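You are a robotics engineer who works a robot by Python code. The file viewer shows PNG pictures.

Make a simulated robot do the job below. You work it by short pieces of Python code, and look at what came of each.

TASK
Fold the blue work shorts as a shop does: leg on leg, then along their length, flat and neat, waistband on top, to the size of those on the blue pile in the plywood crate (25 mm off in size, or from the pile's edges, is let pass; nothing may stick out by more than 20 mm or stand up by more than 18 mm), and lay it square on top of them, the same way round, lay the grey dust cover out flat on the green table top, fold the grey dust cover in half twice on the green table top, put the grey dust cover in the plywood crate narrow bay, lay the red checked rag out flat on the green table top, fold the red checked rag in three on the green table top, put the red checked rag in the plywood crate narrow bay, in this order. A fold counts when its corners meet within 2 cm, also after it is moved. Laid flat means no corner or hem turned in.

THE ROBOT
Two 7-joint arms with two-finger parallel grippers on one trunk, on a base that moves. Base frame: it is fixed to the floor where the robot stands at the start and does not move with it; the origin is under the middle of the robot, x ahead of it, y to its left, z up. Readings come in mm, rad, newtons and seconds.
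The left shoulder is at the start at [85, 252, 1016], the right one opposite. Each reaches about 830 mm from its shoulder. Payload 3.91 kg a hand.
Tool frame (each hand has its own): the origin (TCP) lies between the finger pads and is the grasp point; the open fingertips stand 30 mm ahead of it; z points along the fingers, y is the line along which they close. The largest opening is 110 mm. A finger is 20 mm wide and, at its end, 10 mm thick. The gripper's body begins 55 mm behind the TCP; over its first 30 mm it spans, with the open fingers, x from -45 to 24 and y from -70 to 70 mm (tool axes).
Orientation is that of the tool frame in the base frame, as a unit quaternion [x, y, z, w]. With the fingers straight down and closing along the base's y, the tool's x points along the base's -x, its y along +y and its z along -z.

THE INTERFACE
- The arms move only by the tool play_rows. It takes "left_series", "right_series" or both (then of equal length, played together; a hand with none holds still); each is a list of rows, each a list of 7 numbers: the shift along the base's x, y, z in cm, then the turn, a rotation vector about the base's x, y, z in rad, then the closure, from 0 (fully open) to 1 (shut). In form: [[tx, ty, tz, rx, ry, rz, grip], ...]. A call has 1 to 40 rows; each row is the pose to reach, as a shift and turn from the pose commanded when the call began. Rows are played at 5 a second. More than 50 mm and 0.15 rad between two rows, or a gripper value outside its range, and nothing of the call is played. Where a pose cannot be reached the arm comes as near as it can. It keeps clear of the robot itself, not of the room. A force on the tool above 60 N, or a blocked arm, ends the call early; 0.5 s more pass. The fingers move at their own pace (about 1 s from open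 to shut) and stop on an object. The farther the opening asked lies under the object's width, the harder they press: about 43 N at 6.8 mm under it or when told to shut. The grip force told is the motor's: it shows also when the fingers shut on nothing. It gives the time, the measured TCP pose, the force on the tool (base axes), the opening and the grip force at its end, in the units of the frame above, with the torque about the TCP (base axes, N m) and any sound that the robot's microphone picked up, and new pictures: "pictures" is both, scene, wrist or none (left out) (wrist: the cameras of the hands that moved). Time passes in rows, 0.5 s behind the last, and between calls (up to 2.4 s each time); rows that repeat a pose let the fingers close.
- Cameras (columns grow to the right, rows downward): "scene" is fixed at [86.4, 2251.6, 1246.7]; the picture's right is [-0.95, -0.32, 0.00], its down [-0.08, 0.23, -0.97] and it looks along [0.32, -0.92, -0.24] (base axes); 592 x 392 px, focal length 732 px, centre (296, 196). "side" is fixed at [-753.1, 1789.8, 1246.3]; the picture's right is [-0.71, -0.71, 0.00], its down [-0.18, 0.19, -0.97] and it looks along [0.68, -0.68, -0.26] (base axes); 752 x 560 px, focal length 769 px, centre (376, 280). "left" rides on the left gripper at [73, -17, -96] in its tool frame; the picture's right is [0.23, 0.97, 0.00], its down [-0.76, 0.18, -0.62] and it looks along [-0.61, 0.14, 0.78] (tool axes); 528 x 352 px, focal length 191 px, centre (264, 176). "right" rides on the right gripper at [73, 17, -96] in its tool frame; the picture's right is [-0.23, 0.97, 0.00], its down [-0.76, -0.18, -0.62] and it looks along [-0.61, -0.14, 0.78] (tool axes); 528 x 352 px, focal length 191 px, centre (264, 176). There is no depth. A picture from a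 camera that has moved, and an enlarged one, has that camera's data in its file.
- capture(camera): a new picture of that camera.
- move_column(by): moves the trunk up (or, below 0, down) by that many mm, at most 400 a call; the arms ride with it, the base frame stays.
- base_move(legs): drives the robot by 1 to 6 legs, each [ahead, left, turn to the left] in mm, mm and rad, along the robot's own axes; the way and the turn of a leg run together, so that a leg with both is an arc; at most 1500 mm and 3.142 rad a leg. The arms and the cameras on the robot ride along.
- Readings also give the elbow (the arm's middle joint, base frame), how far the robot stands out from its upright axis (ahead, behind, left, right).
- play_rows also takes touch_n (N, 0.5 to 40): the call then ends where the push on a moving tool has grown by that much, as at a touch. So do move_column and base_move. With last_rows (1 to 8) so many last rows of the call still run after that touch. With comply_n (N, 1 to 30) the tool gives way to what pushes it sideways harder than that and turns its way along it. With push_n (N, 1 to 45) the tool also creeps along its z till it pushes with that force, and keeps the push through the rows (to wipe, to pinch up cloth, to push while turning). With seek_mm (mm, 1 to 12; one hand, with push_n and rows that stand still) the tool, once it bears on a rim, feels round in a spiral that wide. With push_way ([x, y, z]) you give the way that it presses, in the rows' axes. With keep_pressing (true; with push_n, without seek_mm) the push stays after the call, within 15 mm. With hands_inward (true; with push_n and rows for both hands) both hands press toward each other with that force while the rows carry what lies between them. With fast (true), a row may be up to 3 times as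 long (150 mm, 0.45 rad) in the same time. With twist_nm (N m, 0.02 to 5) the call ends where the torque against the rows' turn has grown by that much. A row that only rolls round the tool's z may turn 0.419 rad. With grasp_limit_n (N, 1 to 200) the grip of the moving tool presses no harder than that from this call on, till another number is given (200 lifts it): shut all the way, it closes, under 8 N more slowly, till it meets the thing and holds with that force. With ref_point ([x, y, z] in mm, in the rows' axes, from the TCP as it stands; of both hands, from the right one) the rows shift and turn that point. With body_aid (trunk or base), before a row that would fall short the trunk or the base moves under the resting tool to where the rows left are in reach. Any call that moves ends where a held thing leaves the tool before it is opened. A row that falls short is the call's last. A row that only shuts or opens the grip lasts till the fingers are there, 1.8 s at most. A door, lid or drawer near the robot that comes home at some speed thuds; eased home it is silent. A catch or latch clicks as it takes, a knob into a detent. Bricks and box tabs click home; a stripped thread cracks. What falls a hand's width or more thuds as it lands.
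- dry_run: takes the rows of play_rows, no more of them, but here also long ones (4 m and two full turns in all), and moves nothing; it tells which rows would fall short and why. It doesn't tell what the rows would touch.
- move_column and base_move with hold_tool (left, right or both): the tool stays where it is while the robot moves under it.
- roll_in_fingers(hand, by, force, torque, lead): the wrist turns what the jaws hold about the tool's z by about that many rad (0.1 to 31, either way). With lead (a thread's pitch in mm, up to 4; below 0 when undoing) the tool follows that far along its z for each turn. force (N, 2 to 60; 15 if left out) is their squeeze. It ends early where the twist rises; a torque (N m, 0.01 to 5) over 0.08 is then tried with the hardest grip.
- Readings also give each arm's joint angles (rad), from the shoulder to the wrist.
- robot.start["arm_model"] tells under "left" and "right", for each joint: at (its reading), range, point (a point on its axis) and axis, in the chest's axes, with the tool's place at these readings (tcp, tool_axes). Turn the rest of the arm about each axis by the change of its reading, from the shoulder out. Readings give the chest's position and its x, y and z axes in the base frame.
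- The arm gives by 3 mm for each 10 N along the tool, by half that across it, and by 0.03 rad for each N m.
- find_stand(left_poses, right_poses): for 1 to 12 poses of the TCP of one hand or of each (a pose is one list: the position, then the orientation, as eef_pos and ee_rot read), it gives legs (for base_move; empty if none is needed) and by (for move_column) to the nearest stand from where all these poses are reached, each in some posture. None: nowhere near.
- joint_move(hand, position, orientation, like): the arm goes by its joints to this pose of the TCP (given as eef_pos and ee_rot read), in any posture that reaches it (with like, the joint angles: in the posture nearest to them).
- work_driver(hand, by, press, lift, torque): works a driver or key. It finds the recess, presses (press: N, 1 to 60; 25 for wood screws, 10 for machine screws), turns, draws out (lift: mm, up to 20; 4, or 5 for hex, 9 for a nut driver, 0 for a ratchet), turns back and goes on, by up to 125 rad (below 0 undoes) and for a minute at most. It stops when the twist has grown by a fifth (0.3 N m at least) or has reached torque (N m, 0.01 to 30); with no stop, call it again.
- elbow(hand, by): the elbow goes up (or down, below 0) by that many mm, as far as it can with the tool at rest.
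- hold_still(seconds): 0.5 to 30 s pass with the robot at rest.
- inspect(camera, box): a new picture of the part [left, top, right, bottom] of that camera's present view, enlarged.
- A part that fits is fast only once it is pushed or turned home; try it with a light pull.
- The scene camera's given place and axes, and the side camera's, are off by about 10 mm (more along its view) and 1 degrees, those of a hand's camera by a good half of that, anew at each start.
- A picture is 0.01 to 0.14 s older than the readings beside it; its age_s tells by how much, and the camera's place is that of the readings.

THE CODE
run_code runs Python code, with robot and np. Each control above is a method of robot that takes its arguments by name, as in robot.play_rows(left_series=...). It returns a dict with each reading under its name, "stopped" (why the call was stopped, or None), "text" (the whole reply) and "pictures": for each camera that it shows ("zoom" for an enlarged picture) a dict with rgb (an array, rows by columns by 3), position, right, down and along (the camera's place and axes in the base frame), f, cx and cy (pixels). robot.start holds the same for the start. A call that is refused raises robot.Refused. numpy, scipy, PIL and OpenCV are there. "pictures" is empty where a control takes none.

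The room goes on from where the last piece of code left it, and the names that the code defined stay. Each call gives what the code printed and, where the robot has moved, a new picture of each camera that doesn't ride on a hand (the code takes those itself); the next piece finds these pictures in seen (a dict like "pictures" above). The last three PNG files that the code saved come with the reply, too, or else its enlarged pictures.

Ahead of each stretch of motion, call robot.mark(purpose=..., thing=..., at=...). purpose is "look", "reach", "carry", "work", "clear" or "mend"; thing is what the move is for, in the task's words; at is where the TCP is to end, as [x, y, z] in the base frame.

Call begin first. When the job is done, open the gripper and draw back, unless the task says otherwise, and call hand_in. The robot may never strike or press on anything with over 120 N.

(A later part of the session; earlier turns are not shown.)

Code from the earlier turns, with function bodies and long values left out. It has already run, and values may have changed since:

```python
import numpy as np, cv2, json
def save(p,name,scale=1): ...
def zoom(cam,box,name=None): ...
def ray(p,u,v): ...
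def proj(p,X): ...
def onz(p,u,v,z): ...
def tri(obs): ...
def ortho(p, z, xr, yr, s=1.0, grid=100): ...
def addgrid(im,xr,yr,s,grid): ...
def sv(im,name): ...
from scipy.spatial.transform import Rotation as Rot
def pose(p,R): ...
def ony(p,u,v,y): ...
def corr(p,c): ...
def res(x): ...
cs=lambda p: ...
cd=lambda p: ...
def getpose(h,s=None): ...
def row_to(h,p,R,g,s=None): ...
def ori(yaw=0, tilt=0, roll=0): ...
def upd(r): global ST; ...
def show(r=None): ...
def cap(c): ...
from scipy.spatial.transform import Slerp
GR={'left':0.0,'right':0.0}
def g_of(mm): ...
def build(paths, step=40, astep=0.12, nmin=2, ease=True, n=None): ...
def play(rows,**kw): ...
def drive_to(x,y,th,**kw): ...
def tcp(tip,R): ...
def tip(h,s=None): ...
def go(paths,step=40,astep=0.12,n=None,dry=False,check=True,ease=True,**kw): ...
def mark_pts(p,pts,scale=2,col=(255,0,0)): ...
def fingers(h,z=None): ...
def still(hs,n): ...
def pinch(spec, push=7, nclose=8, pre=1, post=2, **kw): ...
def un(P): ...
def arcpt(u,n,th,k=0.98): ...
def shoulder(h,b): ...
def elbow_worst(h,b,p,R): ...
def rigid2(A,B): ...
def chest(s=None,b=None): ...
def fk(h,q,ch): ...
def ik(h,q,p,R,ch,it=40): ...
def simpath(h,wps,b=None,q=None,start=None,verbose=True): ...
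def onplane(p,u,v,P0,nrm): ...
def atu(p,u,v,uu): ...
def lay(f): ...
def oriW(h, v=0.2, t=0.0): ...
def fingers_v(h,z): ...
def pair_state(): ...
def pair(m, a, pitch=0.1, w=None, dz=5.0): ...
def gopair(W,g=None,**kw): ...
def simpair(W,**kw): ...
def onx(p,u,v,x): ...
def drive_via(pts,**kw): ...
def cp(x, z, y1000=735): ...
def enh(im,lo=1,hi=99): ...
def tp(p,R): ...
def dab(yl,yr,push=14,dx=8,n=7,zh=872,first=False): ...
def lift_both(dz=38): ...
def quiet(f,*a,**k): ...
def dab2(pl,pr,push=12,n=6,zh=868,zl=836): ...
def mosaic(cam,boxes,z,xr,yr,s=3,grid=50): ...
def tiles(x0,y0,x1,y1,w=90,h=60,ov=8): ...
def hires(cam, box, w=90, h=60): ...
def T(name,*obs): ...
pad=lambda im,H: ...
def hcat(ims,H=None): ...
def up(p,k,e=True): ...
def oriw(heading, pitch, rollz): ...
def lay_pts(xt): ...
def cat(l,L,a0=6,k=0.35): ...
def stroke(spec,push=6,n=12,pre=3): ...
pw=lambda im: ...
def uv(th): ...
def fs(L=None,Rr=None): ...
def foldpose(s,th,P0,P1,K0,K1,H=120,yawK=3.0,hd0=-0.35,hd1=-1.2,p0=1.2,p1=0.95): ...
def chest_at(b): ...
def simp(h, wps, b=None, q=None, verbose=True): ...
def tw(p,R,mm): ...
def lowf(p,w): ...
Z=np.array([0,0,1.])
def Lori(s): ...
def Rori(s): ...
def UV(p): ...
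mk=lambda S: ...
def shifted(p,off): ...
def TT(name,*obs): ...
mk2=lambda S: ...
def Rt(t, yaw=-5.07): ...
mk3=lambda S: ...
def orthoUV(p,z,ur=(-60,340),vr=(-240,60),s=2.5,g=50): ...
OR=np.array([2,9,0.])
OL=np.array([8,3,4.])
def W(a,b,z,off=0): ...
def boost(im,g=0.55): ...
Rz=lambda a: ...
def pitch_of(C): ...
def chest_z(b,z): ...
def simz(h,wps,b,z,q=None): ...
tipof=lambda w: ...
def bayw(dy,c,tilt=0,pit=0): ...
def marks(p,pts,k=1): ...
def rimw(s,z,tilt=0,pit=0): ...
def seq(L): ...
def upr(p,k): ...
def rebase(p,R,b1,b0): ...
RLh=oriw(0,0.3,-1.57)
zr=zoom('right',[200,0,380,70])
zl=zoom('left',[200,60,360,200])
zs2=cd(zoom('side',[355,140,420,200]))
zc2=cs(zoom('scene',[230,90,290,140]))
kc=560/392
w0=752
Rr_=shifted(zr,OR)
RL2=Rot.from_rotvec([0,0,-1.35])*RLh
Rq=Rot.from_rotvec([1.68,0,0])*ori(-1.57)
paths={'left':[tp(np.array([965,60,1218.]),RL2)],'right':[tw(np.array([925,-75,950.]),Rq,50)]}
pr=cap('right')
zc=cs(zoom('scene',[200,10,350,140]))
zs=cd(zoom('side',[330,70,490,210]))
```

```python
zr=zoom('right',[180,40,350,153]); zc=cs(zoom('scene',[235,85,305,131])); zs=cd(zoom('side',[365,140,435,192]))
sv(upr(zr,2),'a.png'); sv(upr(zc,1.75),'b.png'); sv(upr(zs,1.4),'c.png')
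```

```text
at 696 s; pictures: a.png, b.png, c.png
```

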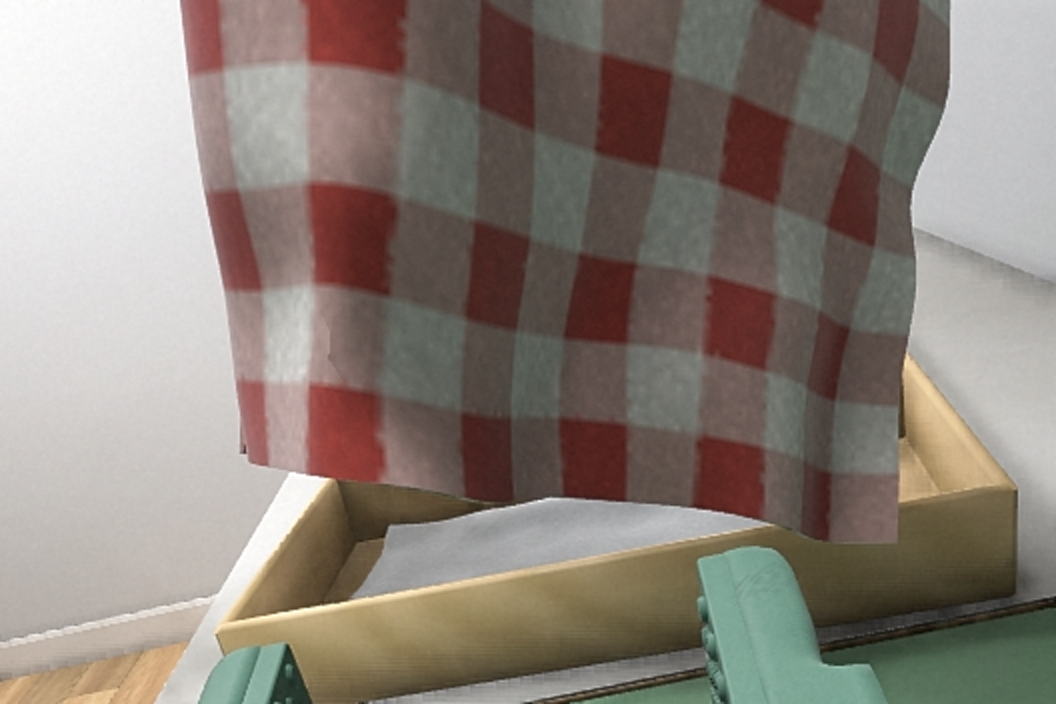

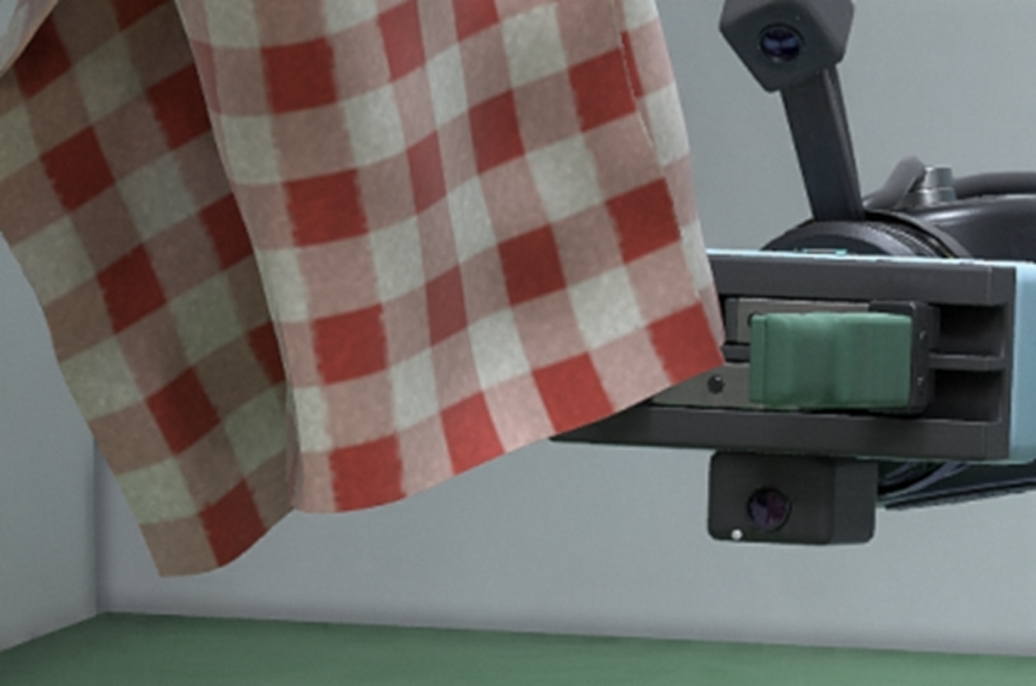

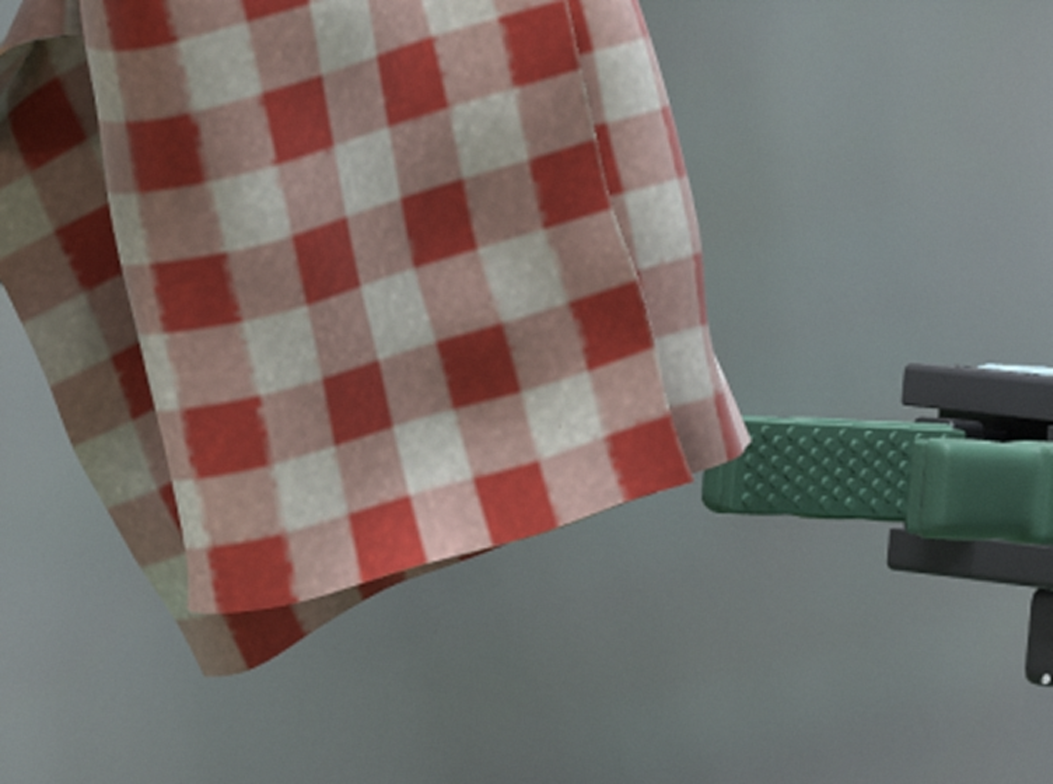

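```python
Rr_=shifted(zr,OR)
T('C2',(zs,1.4,693,480),(zc,1.75,722,363))
T('C2 red left',(zs,1.4,626,502),(zc,1.75,671,385))
T('next red R',(zs,1.4,558,527),(zc,1.75,615,412))
T('tube',(zs,1.4,295,604),(zc,1.75,405,497))
T('C2 up',(zs,1.4,657,352),(zc,1.75,682,238))
T('C4',(zs,1.4,205,674),(zc,1.75,160,575),(Rr_,2,897,542))
T('pleat',(zs,1.4,750,440),(Rr_,2,310,473))
T('pleat',(zs,1.4,738,455),(Rr_,2,262,465))
X,_=tri([(zs,693/1.4,480/1.4),(zc,722/1.75,363/1.75)]); print(proj(Rr_,X)*2)
for z in (955,960,965): print(z,[onz(Rr_,u_/2,v_/2,z).round(0)[:2] for u_,v_ in [(247,462),(310,473),(385,483),(465,497)]])
print([onz(Rr_,u_/2,v_/2,z).round(0) for u_,v_,z in [(897,542,915),(830,541,917),(762,525,921),(695,510,925)]])
print(tip('right')-OR)
```

```text
C2 (array([868.8,  16.6, 959.6]), [0.1, 0.1])
C2 red left (array([876.4,  28.6, 955.6]), [0.2, 0.2])
next red R (array([885.7,  39.1, 950.5]), [0.2, 0.2])
tube (array([917.9,  83.7, 935.8]), [0.3, 0.3])
C2 up (array([877.3,  18.8, 986.2]), [0.7, 0.7])
C4 (array([994. ,  35.6, 910.1]), [1.9, 1.1, 2.5])
pleat (array([888.8, -21.3, 964.9]), [2.0, 2.0])
pleat (array([876.3,  -3.7, 964.3]), [2.1, 2.1])
[253.518 481.82 ]
955 [array([855.,  61.]), array([876.,  34.]), array([895.,  11.]), array([913., -13.])]
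960 [array([863.,  35.]), array([882.,  11.]), array([899., -11.]), array([915., -32.])]
965 [array([871.,   9.]), array([888., -13.]), array([904., -33.]), array([918., -51.])]
[array([993.,  29., 915.]), array([980.,  33., 917.]), array([967.,  41., 921.]), array([954.,  49., 925.])]
[922.992 -83.992 949.684]
at 696 s; pictures: none, as the robot has not moved
```

```python
for dz in (0,30):
  for nm,Rn in [('world z',Rot.from_rotvec([0,0,-0.95])*RL2),('tool z',RL2*Rot.from_rotvec([0,0,0.95])),('mix',Rot.from_rotvec([0,0,-0.4])*RL2*Rot.from_rotvec([0,0,0.55]))]:
    print(dz,nm,end=''); simp('left',[(np.array([935,75,1218.+dz]),Rn)])
for hd in (1.57,1.8,2.0):
    Rq=Rot.from_rotvec([0,0,hd-1.57])*Rot.from_rotvec([1.57+0.28,0,0])*ori(-1.57)
    print(hd,end=''); simp('right',[(np.array([950,-60,935.]),Rq),(np.array([940,40,955.]),Rq)])
```

```text
0 world z  left q [ 2.16  0.36 -1.1   1.35  1.99 -2.04 -2.74] margin -0.03 j6 err 0 elbow [ 807.  319. 1261.] min y 319 z 1261
0 tool z  left q [ 2.15  0.49 -1.07  1.62  1.87 -1.85 -2.7 ] margin 0.16 j6 err 0 elbow [ 789.  358. 1256.] min y 344 z 1256
0 mix  left q [ 2.14  0.44 -1.07  1.51  1.94 -1.91 -2.72] margin 0.09 j6 err 0 elbow [ 796.  346. 1255.] min y 343 z 1255
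30 world z  left q [ 2.22  0.32 -1.09  1.27  2.01 -2.09 -2.75] margin -0.08 j6 err 0 elbow [ 806.  307. 1280.] min y 307 z 1273
30 tool z  left q [ 2.21  0.45 -1.06  1.54  1.9  -1.89 -2.71] margin 0.11 j6 err 0 elbow [ 789.  349. 1274.] min y 343 z 1274
30 mix  left q [ 2.2   0.41 -1.05  1.43  1.96 -1.96 -2.73] margin 0.04 j6 err 0 elbow [ 796.  335. 1273.] min y 335 z 1272
1.57  right q [ 0.88  0.41 -0.89  1.56 -0.53  0.72 -1.88] margin 0.82 j2 err 0 elbow [ 733. -400.  914.] min y -483 z 914
1.8  right q [ 1.01  0.36 -0.94  1.36 -0.51  1.02 -1.81] margin 0.76 j2 err 0 elbow [ 767. -378.  932.] min y -473 z 932
2.0  right q [ 1.12  0.28 -0.98  1.14 -0.5   1.28 -1.78] margin 0.55 j6 err 0 elbow [ 796. -347.  951.] min y -486 z 951
at 696 s; pictures: none, as the robot has not moved
```

```python
RL3=RL2*Rot.from_rotvec([0,0,0.95])
Rq=Rot.from_rotvec([0,0,0.2])*Rot.from_rotvec([1.57+0.25,0,0])*ori(-1.57)
robot.mark(purpose='reach',thing='red checked rag',at=[950,20,945])
r=go({'left':[tp(np.array([950,75,1243.]),RL3)],'right':[tw(np.array([965,-55,930.]),Rq,50)]},step=28,astep=0.09)
zr=zoom('right',[180,20,380,153]); zc=cs(zoom('scene',[215,60,320,130])); zs=cd(zoom('side',[345,115,450,193]))
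sv(upr(zr,2),'a.png'); sv(upr(zc,1.75),'b.png'); sv(upr(zs,1.4),'c.png')
```

```text
stopped: None | base [483.9, -57.8, 0.101] chest [514.0, -55.6, 1188.3] out [560.0, 280.0, 450.0, 480.0]
left [948.8, 83.5, 1271.5] z [ 0.07 -0.29 -0.96] y [-0.67 -0.72  0.17] F [0.1, -0.4, -0.5] open 2.5 gf 17.9 elb [787.8, 346.2, 1280.8] q [ 2.24  0.45 -1.13  1.49  1.9  -1.86 -2.77]
right [970.2, -83.8, 922.9] z [-0.19  0.95  0.25] y [0.98 0.2  0.  ] F [1.0, 0.0, 0.2] open 49.7 gf 0.2 elb [754.0, -429.0, 940.9] q [ 0.97  0.52 -0.87  1.31 -0.47  1.18 -1.84]
at 699 s; pictures: scene, side, a.png, b.png, c.png
```

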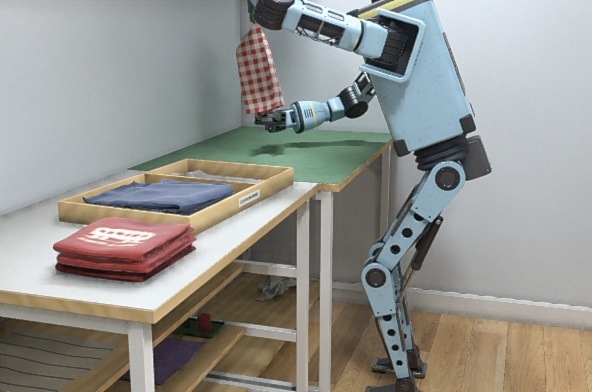

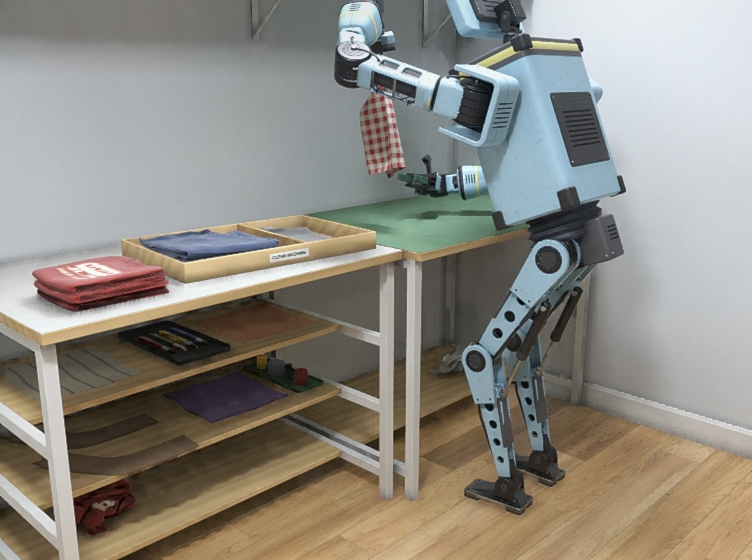

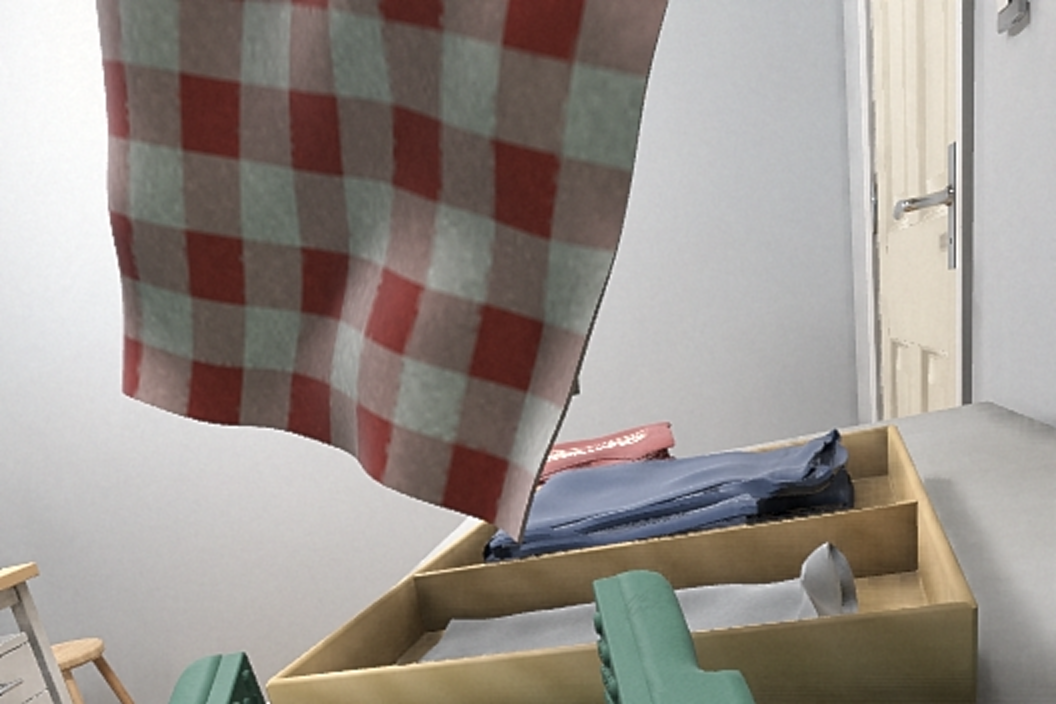

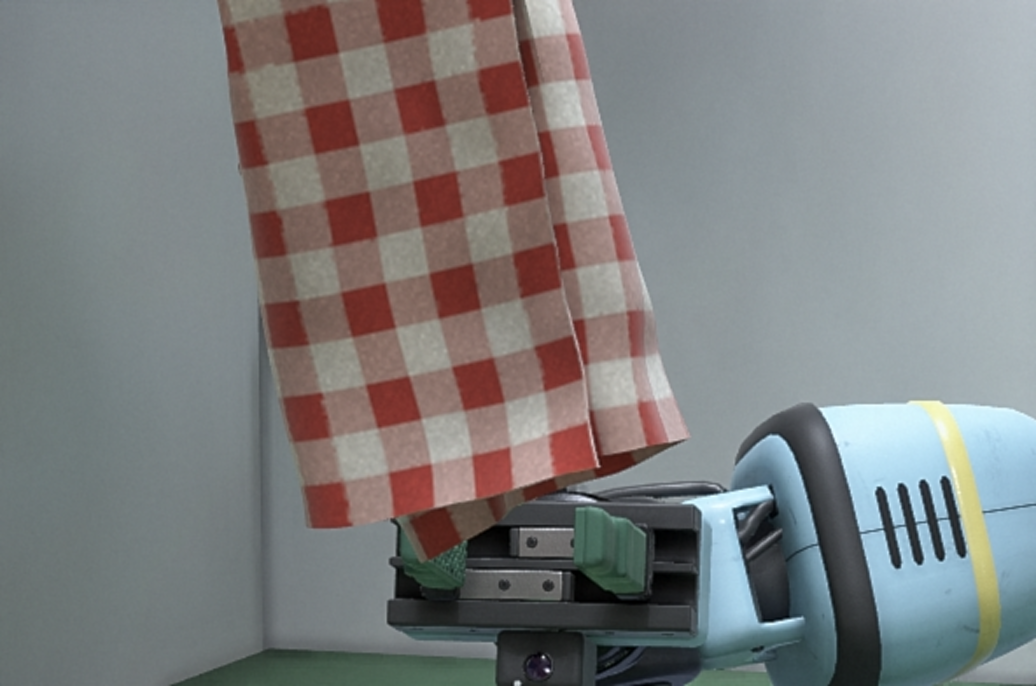

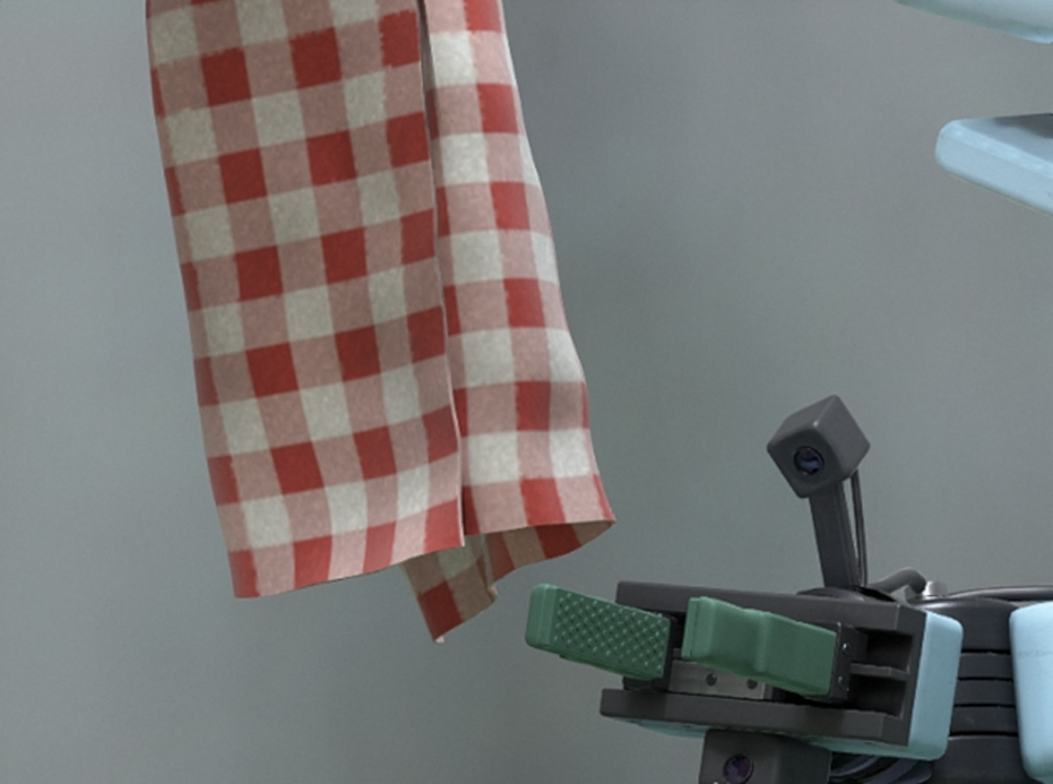

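```python
zr2=zoom('right',[180,20,380,153]); print(np.abs(zr2['rgb'].astype(int)-zr['rgb']).mean())
Rr_=shifted(zr,OR)
T('C4',(zs,1.4,440,642),(zc,1.75,428,562),(Rr_,2,518,543))
T('red start',(zs,1.4,434,637),(zc,1.75,426,558),(Rr_,2,495,528))
T('red end',(zs,1.4,459,624),(zc,1.75,460,542),(Rr_,2,441,505))
T('red top start',(zs,1.4,415,597),(zc,1.75,408,522),(Rr_,2,510,463))
T('red2',(zs,1.4,493,604),(zc,1.75,490,524),(Rr_,2,382,486))
T('H4 2 up',(zs,1.4,400,568),(Rr_,2,567,402))
print(tip('right')-OR); sv(upr(zr2,2),'a.png')
```

```text
11.426294191919192
C4 (array([954.5,  27.9, 931.8]), [1.4, 1.6, 2.9])
red start (array([949.5,  36.7, 934.6]), [1.8, 1.4, 2.2])
red end (array([936.8,  39. , 940.9]), [2.5, 1.3, 3.2])
red top start (array([955. ,  39.6, 947.2]), [1.8, 1.6, 2.8])
red2 (array([926.2,  35. , 947.6]), [2.5, 2.7, 3.6])
H4 2 up (array([971. ,  29.7, 956.6]), [3.9, 3.9])
[962.484 -64.314 930.376]
at 699 s; pictures: a.png
```

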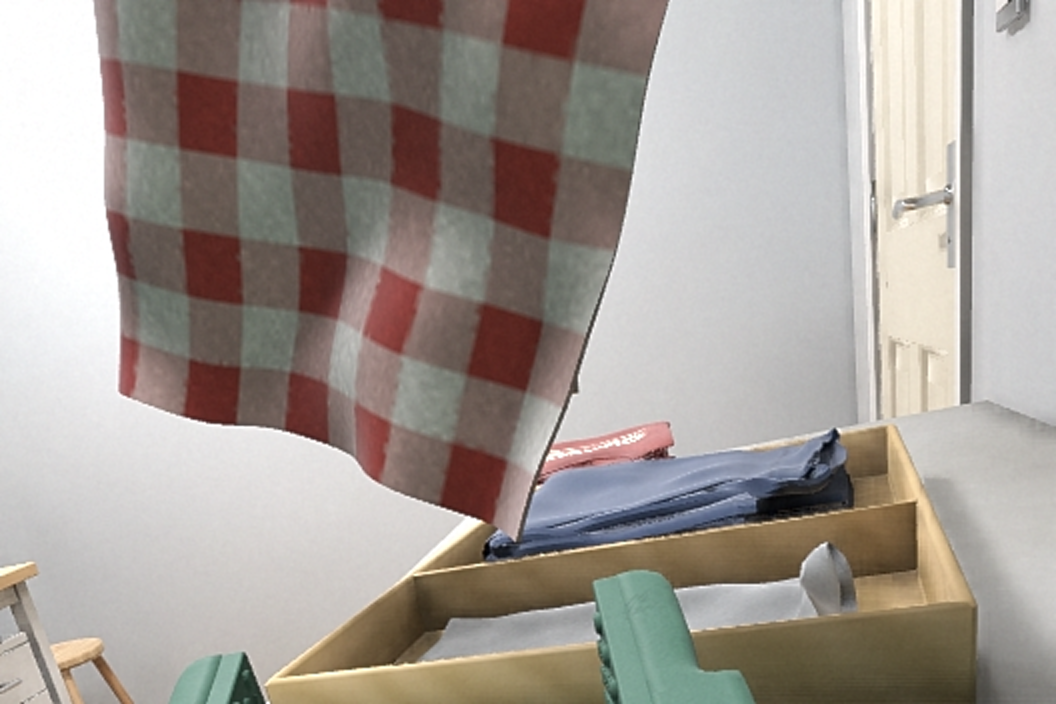

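```python
hd=2.3; Rq=Rot.from_rotvec([0,0,hd-1.57])*Rot.from_rotvec([1.57+0.25,0,0])*ori(-1.57)
f_=np.array([np.cos(hd),np.sin(hd),0]); c_=np.array([np.sin(hd),-np.cos(hd),0]); zq=Rq.apply([0,0,1])
C4=np.array([954.5,28,932])+OR
gq=C4+18*f_+2*c_+14*Z
simp('right',[(gq-42*zq,Rq),(gq,Rq)])
robot.mark(purpose='reach',thing='red checked rag',at=[float(x) for x in tcp(gq,Rq)])
r=go({'right':[tw(gq-42*zq,Rq,30)]},step=20,astep=0.1)
zr=zoom('right',[200,60,340,160]); zc=cs(zoom('scene',[235,98,285,131])); zs=cd(zoom('side',[370,158,420,195]))
sv(upr(zr,2),'a.png'); sv(upr(zc,1.75),'b.png'); sv(upr(zs,1.4),'c.png')
```

```text
right q [ 1.35 -0.02 -1.03  0.5  -0.56  1.8  -1.83] margin 0.05 j6 err 20 elbow [ 834. -243. 1003.] min y -396 z 950
DRY 7 right hand would fall short: row 7 (row 7: the arm is stretched; short by 9.0 mm and 0.052 rad; the last pose is in reach with the trunk moved by -100.0 mm; with body_aid the robot looks for a place from which the rows are in reach)
Traceback (most recent call last):
  File "code314", line 7, in <module>
    r=go({'right':[tw(gq-42*zq,Rq,30)]},step=20,astep=0.1)
  File "code19", line 11, in go
    raise RuntimeError('not in reach')
RuntimeError: not in reach
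at 699 s; pictures: scene, side
```

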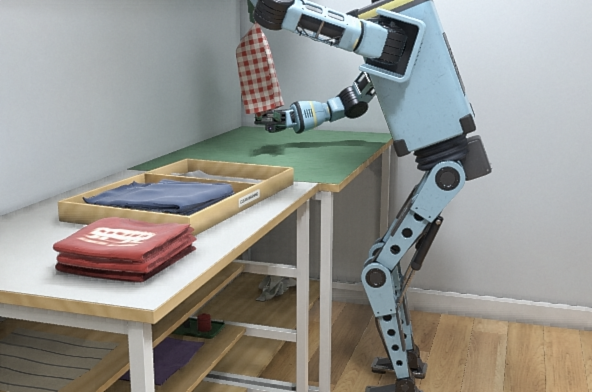

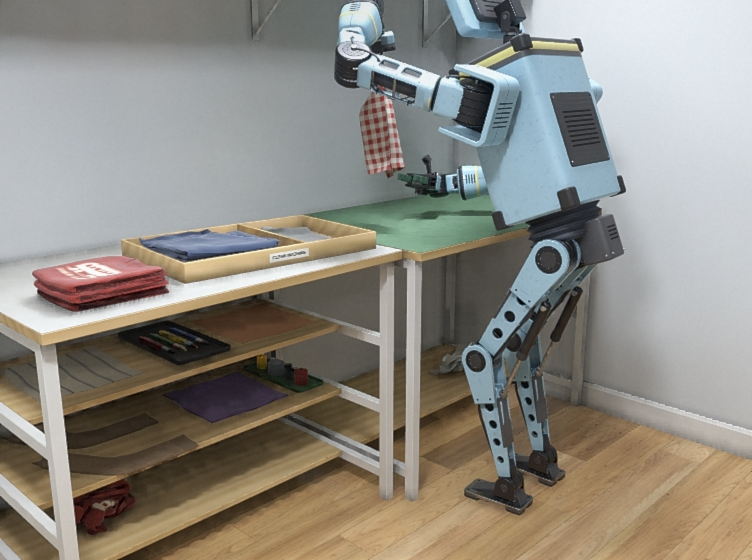

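```python
sh=np.array([-62,0,0.]); hd=2.25
Rq=Rot.from_rotvec([0,0,hd-1.57])*Rot.from_rotvec([1.57+0.22,0,0])*ori(-1.57)
f_=np.array([np.cos(hd),np.sin(hd),0]); c_=np.array([np.sin(hd),-np.cos(hd),0]); zq=Rq.apply([0,0,1])
gq=C4+sh+18*f_+2*c_+14*Z
simp('right',[(gq-45*zq,Rq),(gq,Rq)]); simp('left',[(np.array([950,75,1243.])+sh,RL3)])
robot.mark(purpose='reach',thing='red checked rag',at=[float(x) for x in tcp(gq,Rq)])
r=go({'left':[tp(np.array([950,75,1243.])+sh,RL3)],'right':[tw(gq-45*zq,Rq,30)]},step=10,astep=0.07)
zr=zoom('right',[200,60,340,160]); zc=cs(zoom('scene',[255,98,305,131])); zs=cd(zoom('side',[382,158,432,195]))
sv(upr(zr,2),'a.png'); sv(upr(zc,1.75),'b.png'); sv(upr(zs,1.4),'c.png')
```

```text
right q [ 1.17  0.22 -1.07  1.12 -0.56  1.43 -1.73] margin 0.45 j6 err 0 elbow [ 804. -328.  956.] min y -410 z 945
  left q [ 2.24  0.54 -1.08  1.73  2.   -1.84 -2.59] margin 0.16 j6 err 0 elbow [ 773.  373. 1279.] min y 361 z 1279
stopped: None | base [483.8, -57.8, 0.101] chest [513.5, -55.8, 1189.3] out [620.0, 280.0, 480.0, 390.0]
left [886.4, 84.0, 1271.2] z [ 0.07 -0.29 -0.96] y [-0.67 -0.72  0.17] F [0.1, -0.2, -0.8] open 2.5 gf 17.4 elb [773.2, 372.9, 1279.8] q [ 2.24  0.54 -1.09  1.73  2.   -1.83 -2.59]
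right [930.8, -4.5, 929.5] z [-0.62  0.76  0.21] y [0.78 0.63 0.  ] F [0.7, -0.2, 0.5] open 29.9 gf 0.2 elb [811.9, -332.1, 967.1] q [ 1.2   0.24 -1.06  0.99 -0.54  1.56 -1.77]
at 702 s; pictures: scene, side, a.png, b.png, c.png
```

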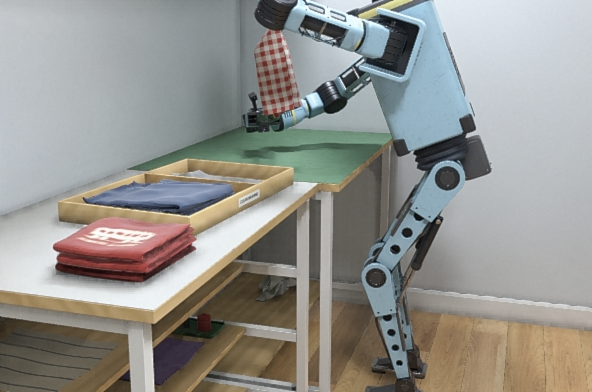

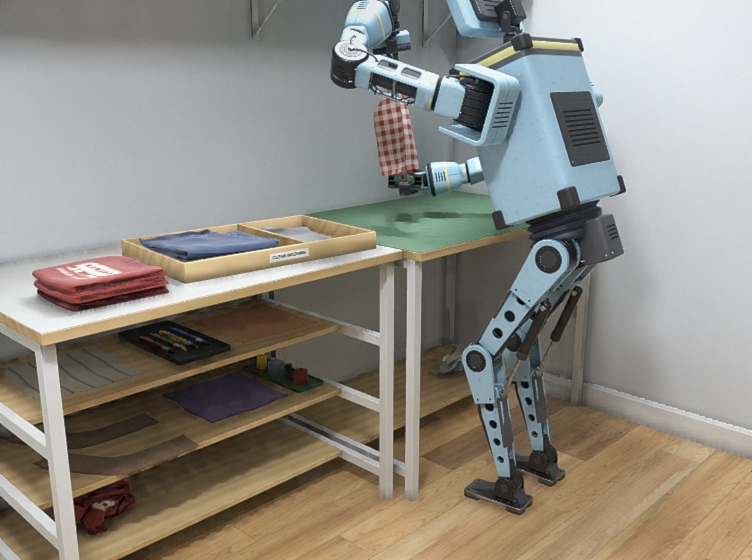

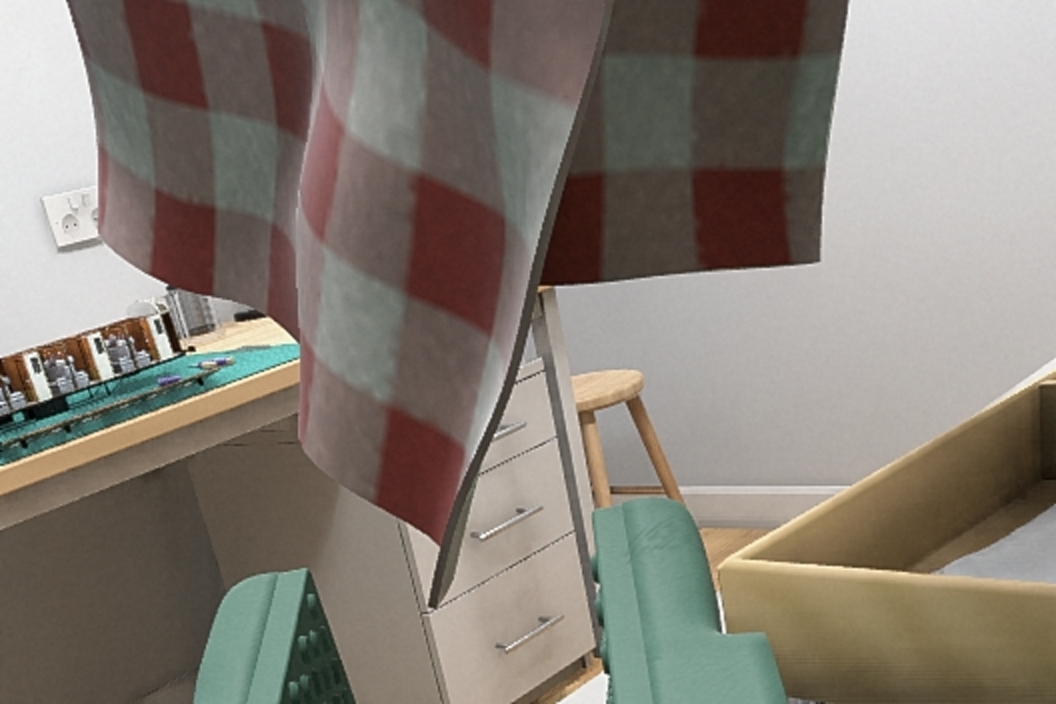

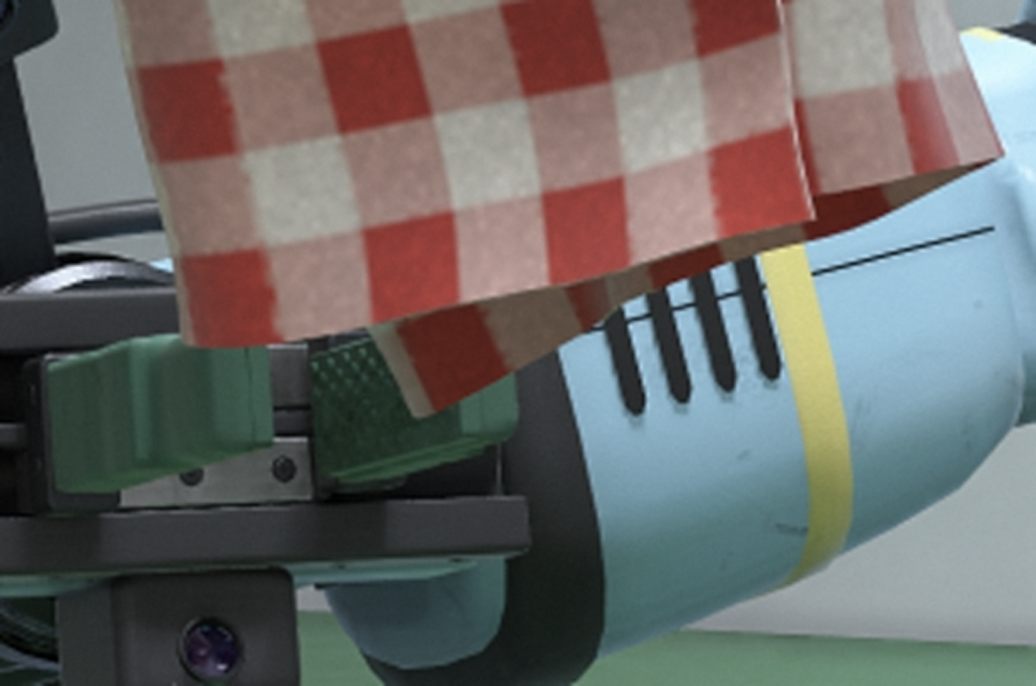

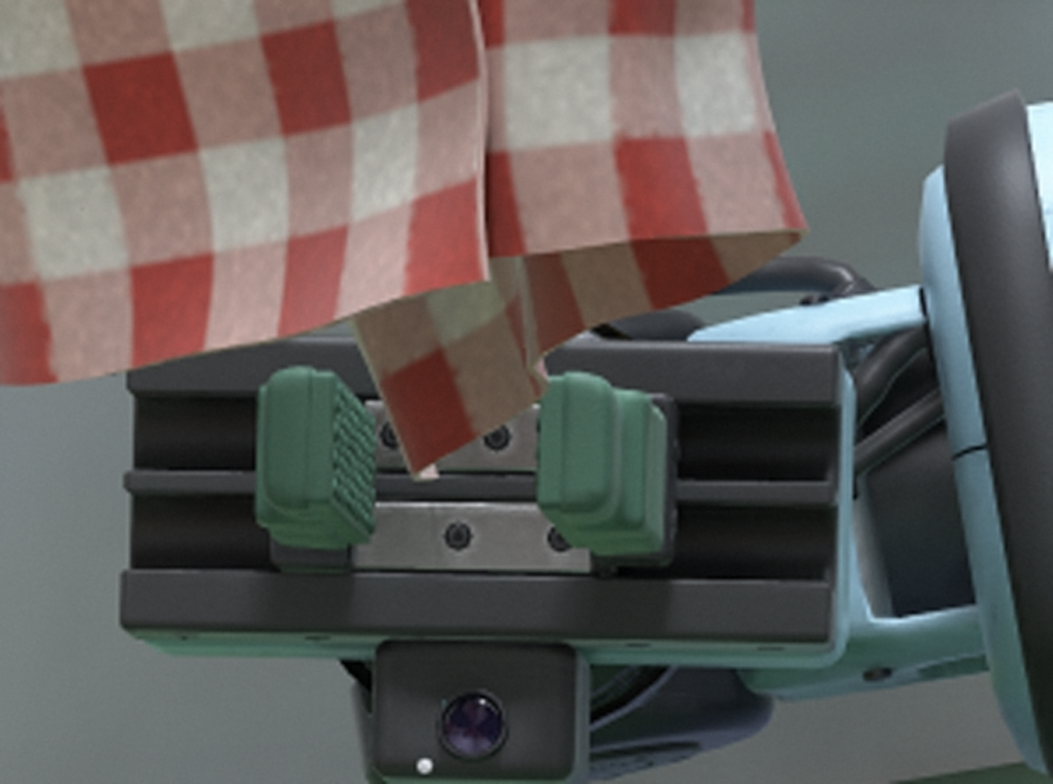

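```python
Xc,e=tri([(zs,437/1.4,477/1.4),(zc,421/1.75,417/1.75)]); Xf,e2=tri([(zs,333/1.4,448/1.4),(zc,271/1.75,395/1.75)])
Rn=getpose('right')[1]; tr=tip('right'); off=tr+15*Rn.apply([0,1,0])-Xf
print(Xc,e,Xf,e2,'off',off)
print('corner in tool frame from tip',Rn.inv().apply(Xc+off-tr).round(1))
X2,e=tri([(shifted(zs,-off),437/1.4,477/1.4),(zr,434/2,607/2)]); print(Rn.inv().apply(X2-tr).round(1),e)
X2,e=tri([(shifted(zs,-off),415/1.4,475/1.4),(zr,440/2,546/2)]); print(Rn.inv().apply(X2-tr).round(1),e)
X2,e=tri([(shifted(zs,-off),472/1.4,433/1.4),(zr,374/2,503/2)]); print(Rn.inv().apply(X2-tr).round(1),e)
X2,e=tri([(shifted(zs,-off),545/1.4,395/1.4),(zr,300/2,445/2)]); print(Rn.inv().apply(X2-tr).round(1),e)
```

```text
[894.4  26.5 931.1] [0.0, 0.0] [921.9  20.  932.4] [0.1, 0.1] off [2.022 7.709 3.444]
corner in tool frame from tip [-5.9 -2.2 21.6]
[-4.8 -4.7 15.6] [2.9, 2.9]
[-5.9 -3.6 33.1] [3.9, 3.9]
[  0.7 -11.3  34.8] [3.4, 3.4]
[  5.8 -21.8  46.2] [2.7, 2.7]
at 702 s; pictures: none, as the robot has not moved
```

```python
gq=tr+Rn.apply([4,-2,38.5])
r=go({'right':[tw(tr+Rn.apply([4,-2,18]),Rn,28),tw(gq,Rn,24)]},step=12)
g0=GR['right']; play({'right_series':[[0,0,0,0,0,0,g0+(1-g0)*f] for f in (0.33,0.66,1,1)]}); show()
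zr=zoom('right',[200,60,340,160]); zc=cs(zoom('scene',[255,98,305,131])); zs=cd(zoom('side',[382,158,432,195]))
sv(upr(zr,2),'a.png'); sv(upr(zc,1.75),'b.png'); sv(upr(zs,1.4),'c.png')
```

```text
stopped: None | base [483.8, -57.8, 0.101] chest [513.5, -55.8, 1189.3] out [590.0, 280.0, 480.0, 390.0]
left [886.3, 84.0, 1271.2] z [ 0.07 -0.29 -0.96] y [-0.67 -0.72  0.17] F [0.2, -0.2, -0.9] open 2.5 gf 17.2 elb [773.2, 372.9, 1279.8] q [ 2.24  0.54 -1.09  1.73  2.   -1.83 -2.59]
right [906.3, 23.3, 942.1] z [-0.61  0.76  0.21] y [ 0.78  0.63 -0.01] F [1.1, -0.3, 0.5] open 23.8 gf 0.0 elb [804.9, -332.8, 959.9] q [ 1.17  0.24 -1.07  1.13 -0.55  1.44 -1.72]
stopped: None | base [483.8, -57.8, 0.101] chest [513.5, -55.9, 1189.3] out [590.0, 280.0, 480.0, 390.0]
left [886.2, 84.0, 1271.2] z [ 0.07 -0.29 -0.96] y [-0.67 -0.72  0.17] F [-0.1, -0.2, -0.9] open 2.5 gf 16.9 elb [773.2, 372.9, 1279.8] q [ 2.24  0.54 -1.09  1.73  2.   -1.83 -2.59]
right [906.3, 23.1, 941.9] z [-0.62  0.76  0.21] y [0.78 0.63 0.  ] F [0.9, -0.3, 0.6] open 2.2 gf 17.5 elb [804.9, -332.8, 959.9] q [ 1.17  0.24 -1.07  1.13 -0.56  1.44 -1.72]
at 711 s; pictures: scene, side, a.png, b.png, c.png
```

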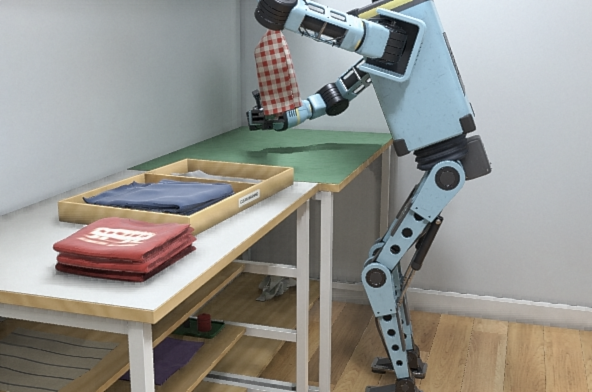

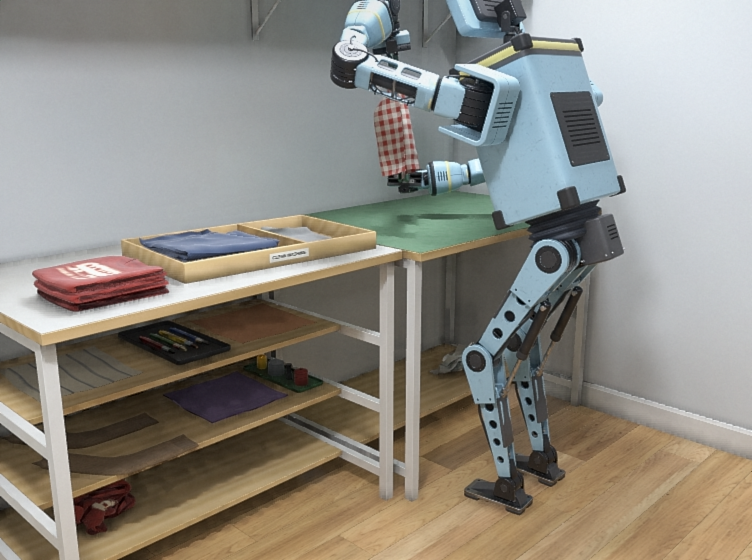

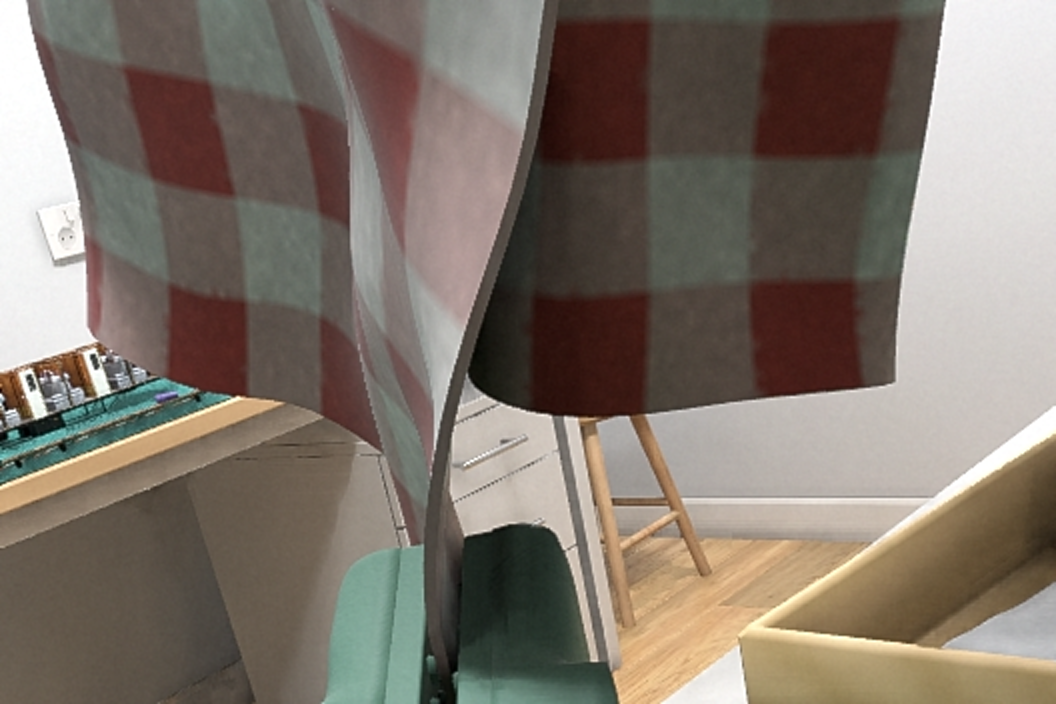

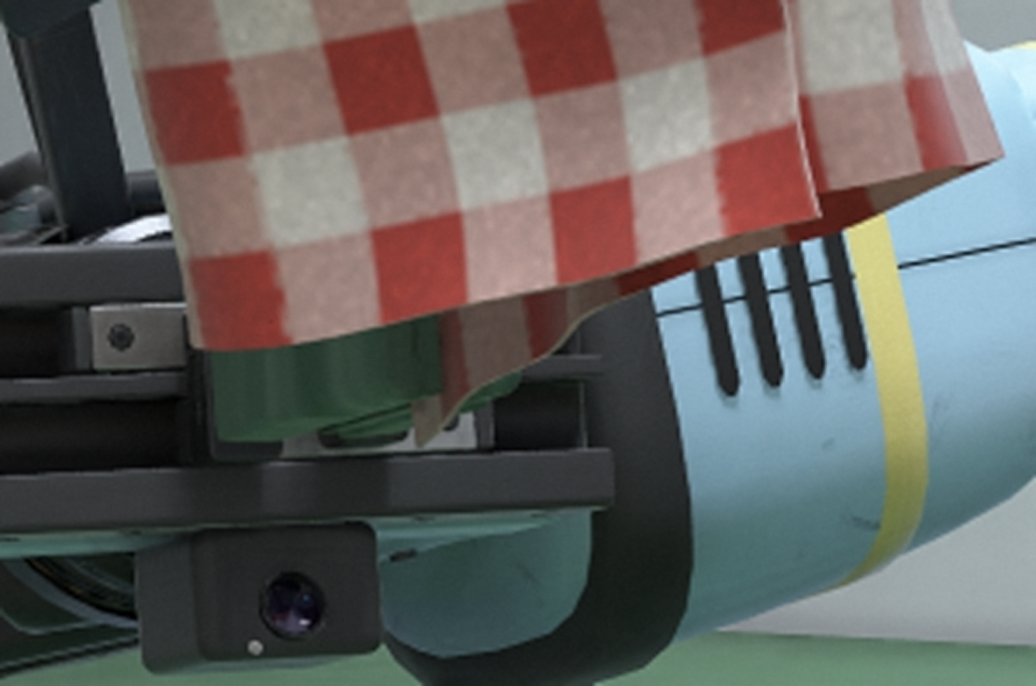

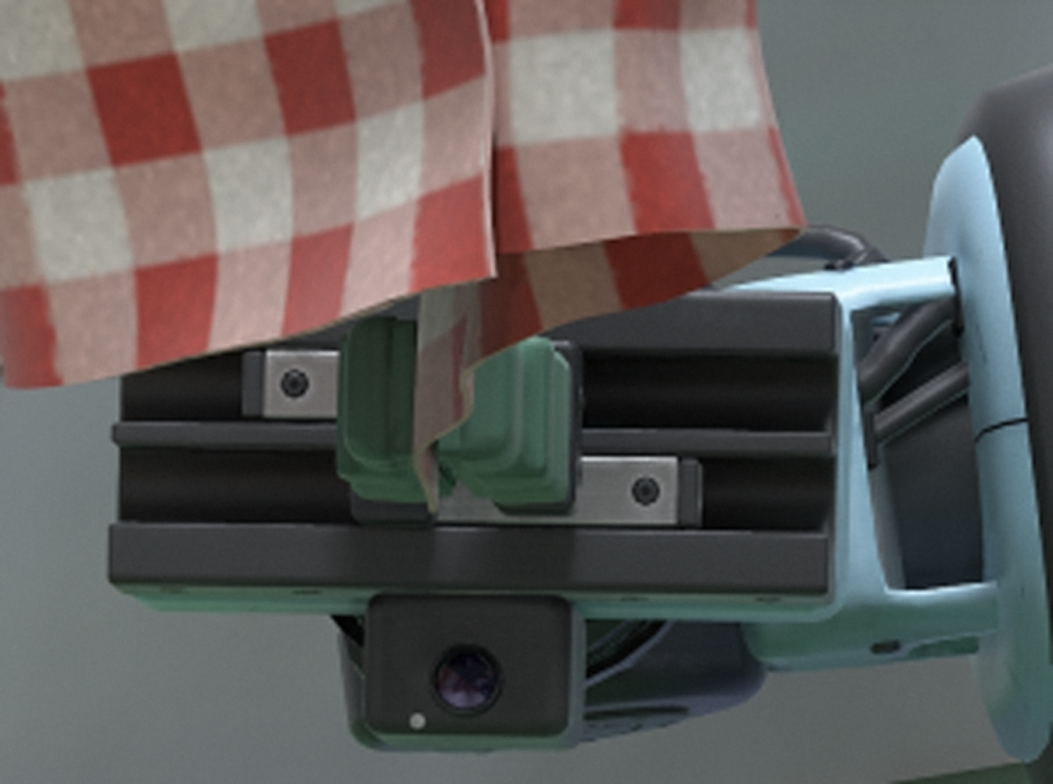

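```python
RRh=oriw(0.3,0.3,-1.57)
Rm=Slerp([0,1],Rot.concatenate([Rn,RRh]))
RLq=Rot.from_rotvec([-1.45,0,0])*ori(-1.57)
Lm=Slerp([0,1],Rot.concatenate([RL3,oriw(-1.2,0.5,-2.9)]))
ph1={'right':[tp(np.array([890,-30,1010.]),Rm(0.3)),tp(np.array([895,-105,1130.]),Rm(0.7)),tp(np.array([900,-110,1262.]),RRh)],
     'left':[tp(np.array([890,105,1225.]),Lm(0.3)),tp(np.array([900,125,1170.]),Lm(0.7)),tp(np.array([905,110,1110.]),Lm(1))]}
qr=simp('right',[tipof(w) for w in ph1['right']]); ql=simp('left',[tipof(w) for w in ph1['left']])
simp('left',[(np.array([905,120,1040.]),oriw(-1.57,1.0,-2.2)),(np.array([900,60,975.]),RLq),(np.array([900,-60,975.]),RLq)],q=ql)
print(go(ph1,step=28,dry=True))
```

```text
right q [ 2.56  0.51 -1.36  1.82 -1.2   1.79 -0.07] margin 0.22 j6 err 0 elbow [ 818. -416. 1360.] min y -513 z 973
  left q [ 1.98  0.87 -1.21  2.06  1.81 -1.4  -1.77] margin 0.21 j6 err 0 elbow [ 716.  456. 1198.] min y 391 z 1198
  left q [ 1.33  0.68 -1.33  1.85  2.47 -0.56 -1.44] margin 0.24 j5 err 0 elbow [ 716.  405. 1027.] min y 405 z 1027
DRY 19 every row is in reach
True
at 711 s; pictures: scene, side
```

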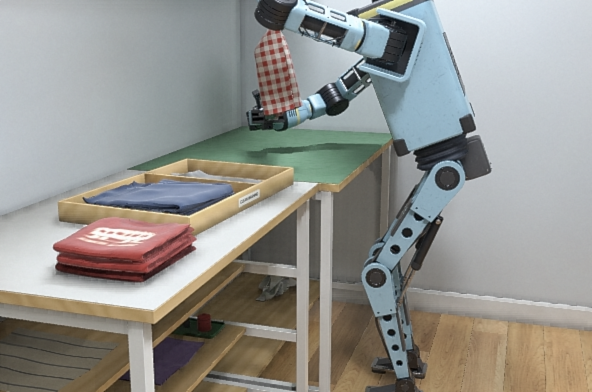

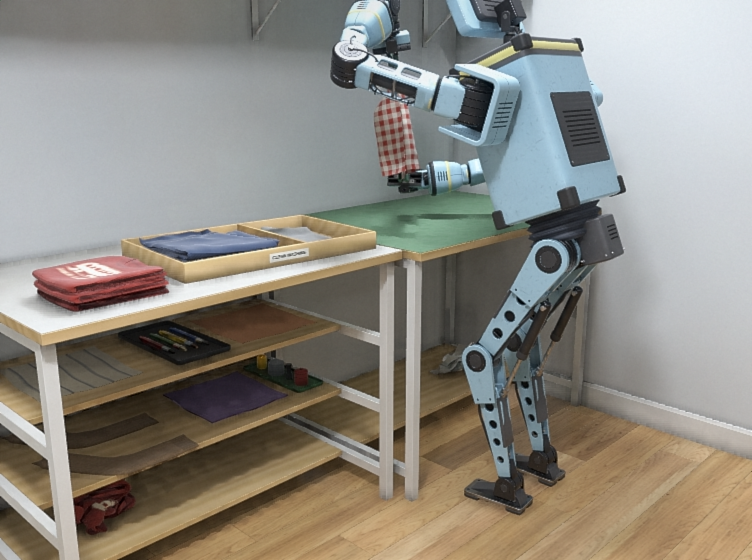

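```python
robot.mark(purpose='work',thing='red checked rag',at=[891,-113,1290])
r=go(ph1,step=28,astep=0.13)
robot.mark(purpose='reach',thing='red checked rag',at=[900,100,980])
r=go({'left':[tw(np.array([905,112,1108.]),Lm(1),20),tw(np.array([905,135,1060.]),oriw(-1.57,0.95,-2.25),40),tw(np.array([900,80,975.]),RLq,40)]},step=25,astep=0.12)
pl=cap('left'); zc=cs(zoom('scene',[200,10,400,180])); zs=cd(zoom('side',[330,60,540,240]))
sv(upr(pl,2),'a.png'); sv(upr(zc,1.75),'b.png'); sv(upr(zs,1.4),'c.png')
```

```text
stopped: None | base [483.8, -57.7, 0.101] chest [513.9, -55.6, 1188.0] out [520.0, 280.0, 560.0, 460.0]
left [898.9, 123.6, 1136.9] z [ 0.18 -0.45 -0.88] y [ 0.19 -0.86  0.48] F [0.0, 0.0, -1.3] open 2.5 gf 17.3 elb [715.1, 457.1, 1197.8] q [ 1.99  0.88 -1.2   2.07  1.81 -1.4  -1.77]
right [891.7, -113.0, 1290.2] z [ 0.28  0.09 -0.96] y [ 0.96 -0.01  0.28] F [-0.1, -0.1, -0.3] open 2.2 gf 16.9 elb [817.9, -416.8, 1358.0] q [ 2.56  0.51 -1.35  1.82 -1.19  1.79 -0.07]
stopped: None | base [483.9, -57.8, 0.101] chest [513.9, -55.8, 1188.3] out [500.0, 280.0, 580.0, 460.0]
left [901.0, 109.8, 978.8] z [ 0.   -0.99 -0.12] y [ 1.    0.   -0.01] F [-0.7, 0.0, -0.9] open 40.3 gf 0.1 elb [643.9, 465.9, 1037.0] q [ 1.17  0.94 -1.08  1.8   2.59 -0.9  -1.56]
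right [891.6, -113.2, 1290.5] z [ 0.28  0.09 -0.96] y [ 0.96 -0.01  0.28] F [0.2, -0.3, -0.3] open 2.2 gf 16.3 elb [818.0, -416.8, 1358.9] q [ 2.56  0.52 -1.35  1.82 -1.19  1.78 -0.07]
at 719 s; pictures: scene, side, a.png, b.png, c.png
```

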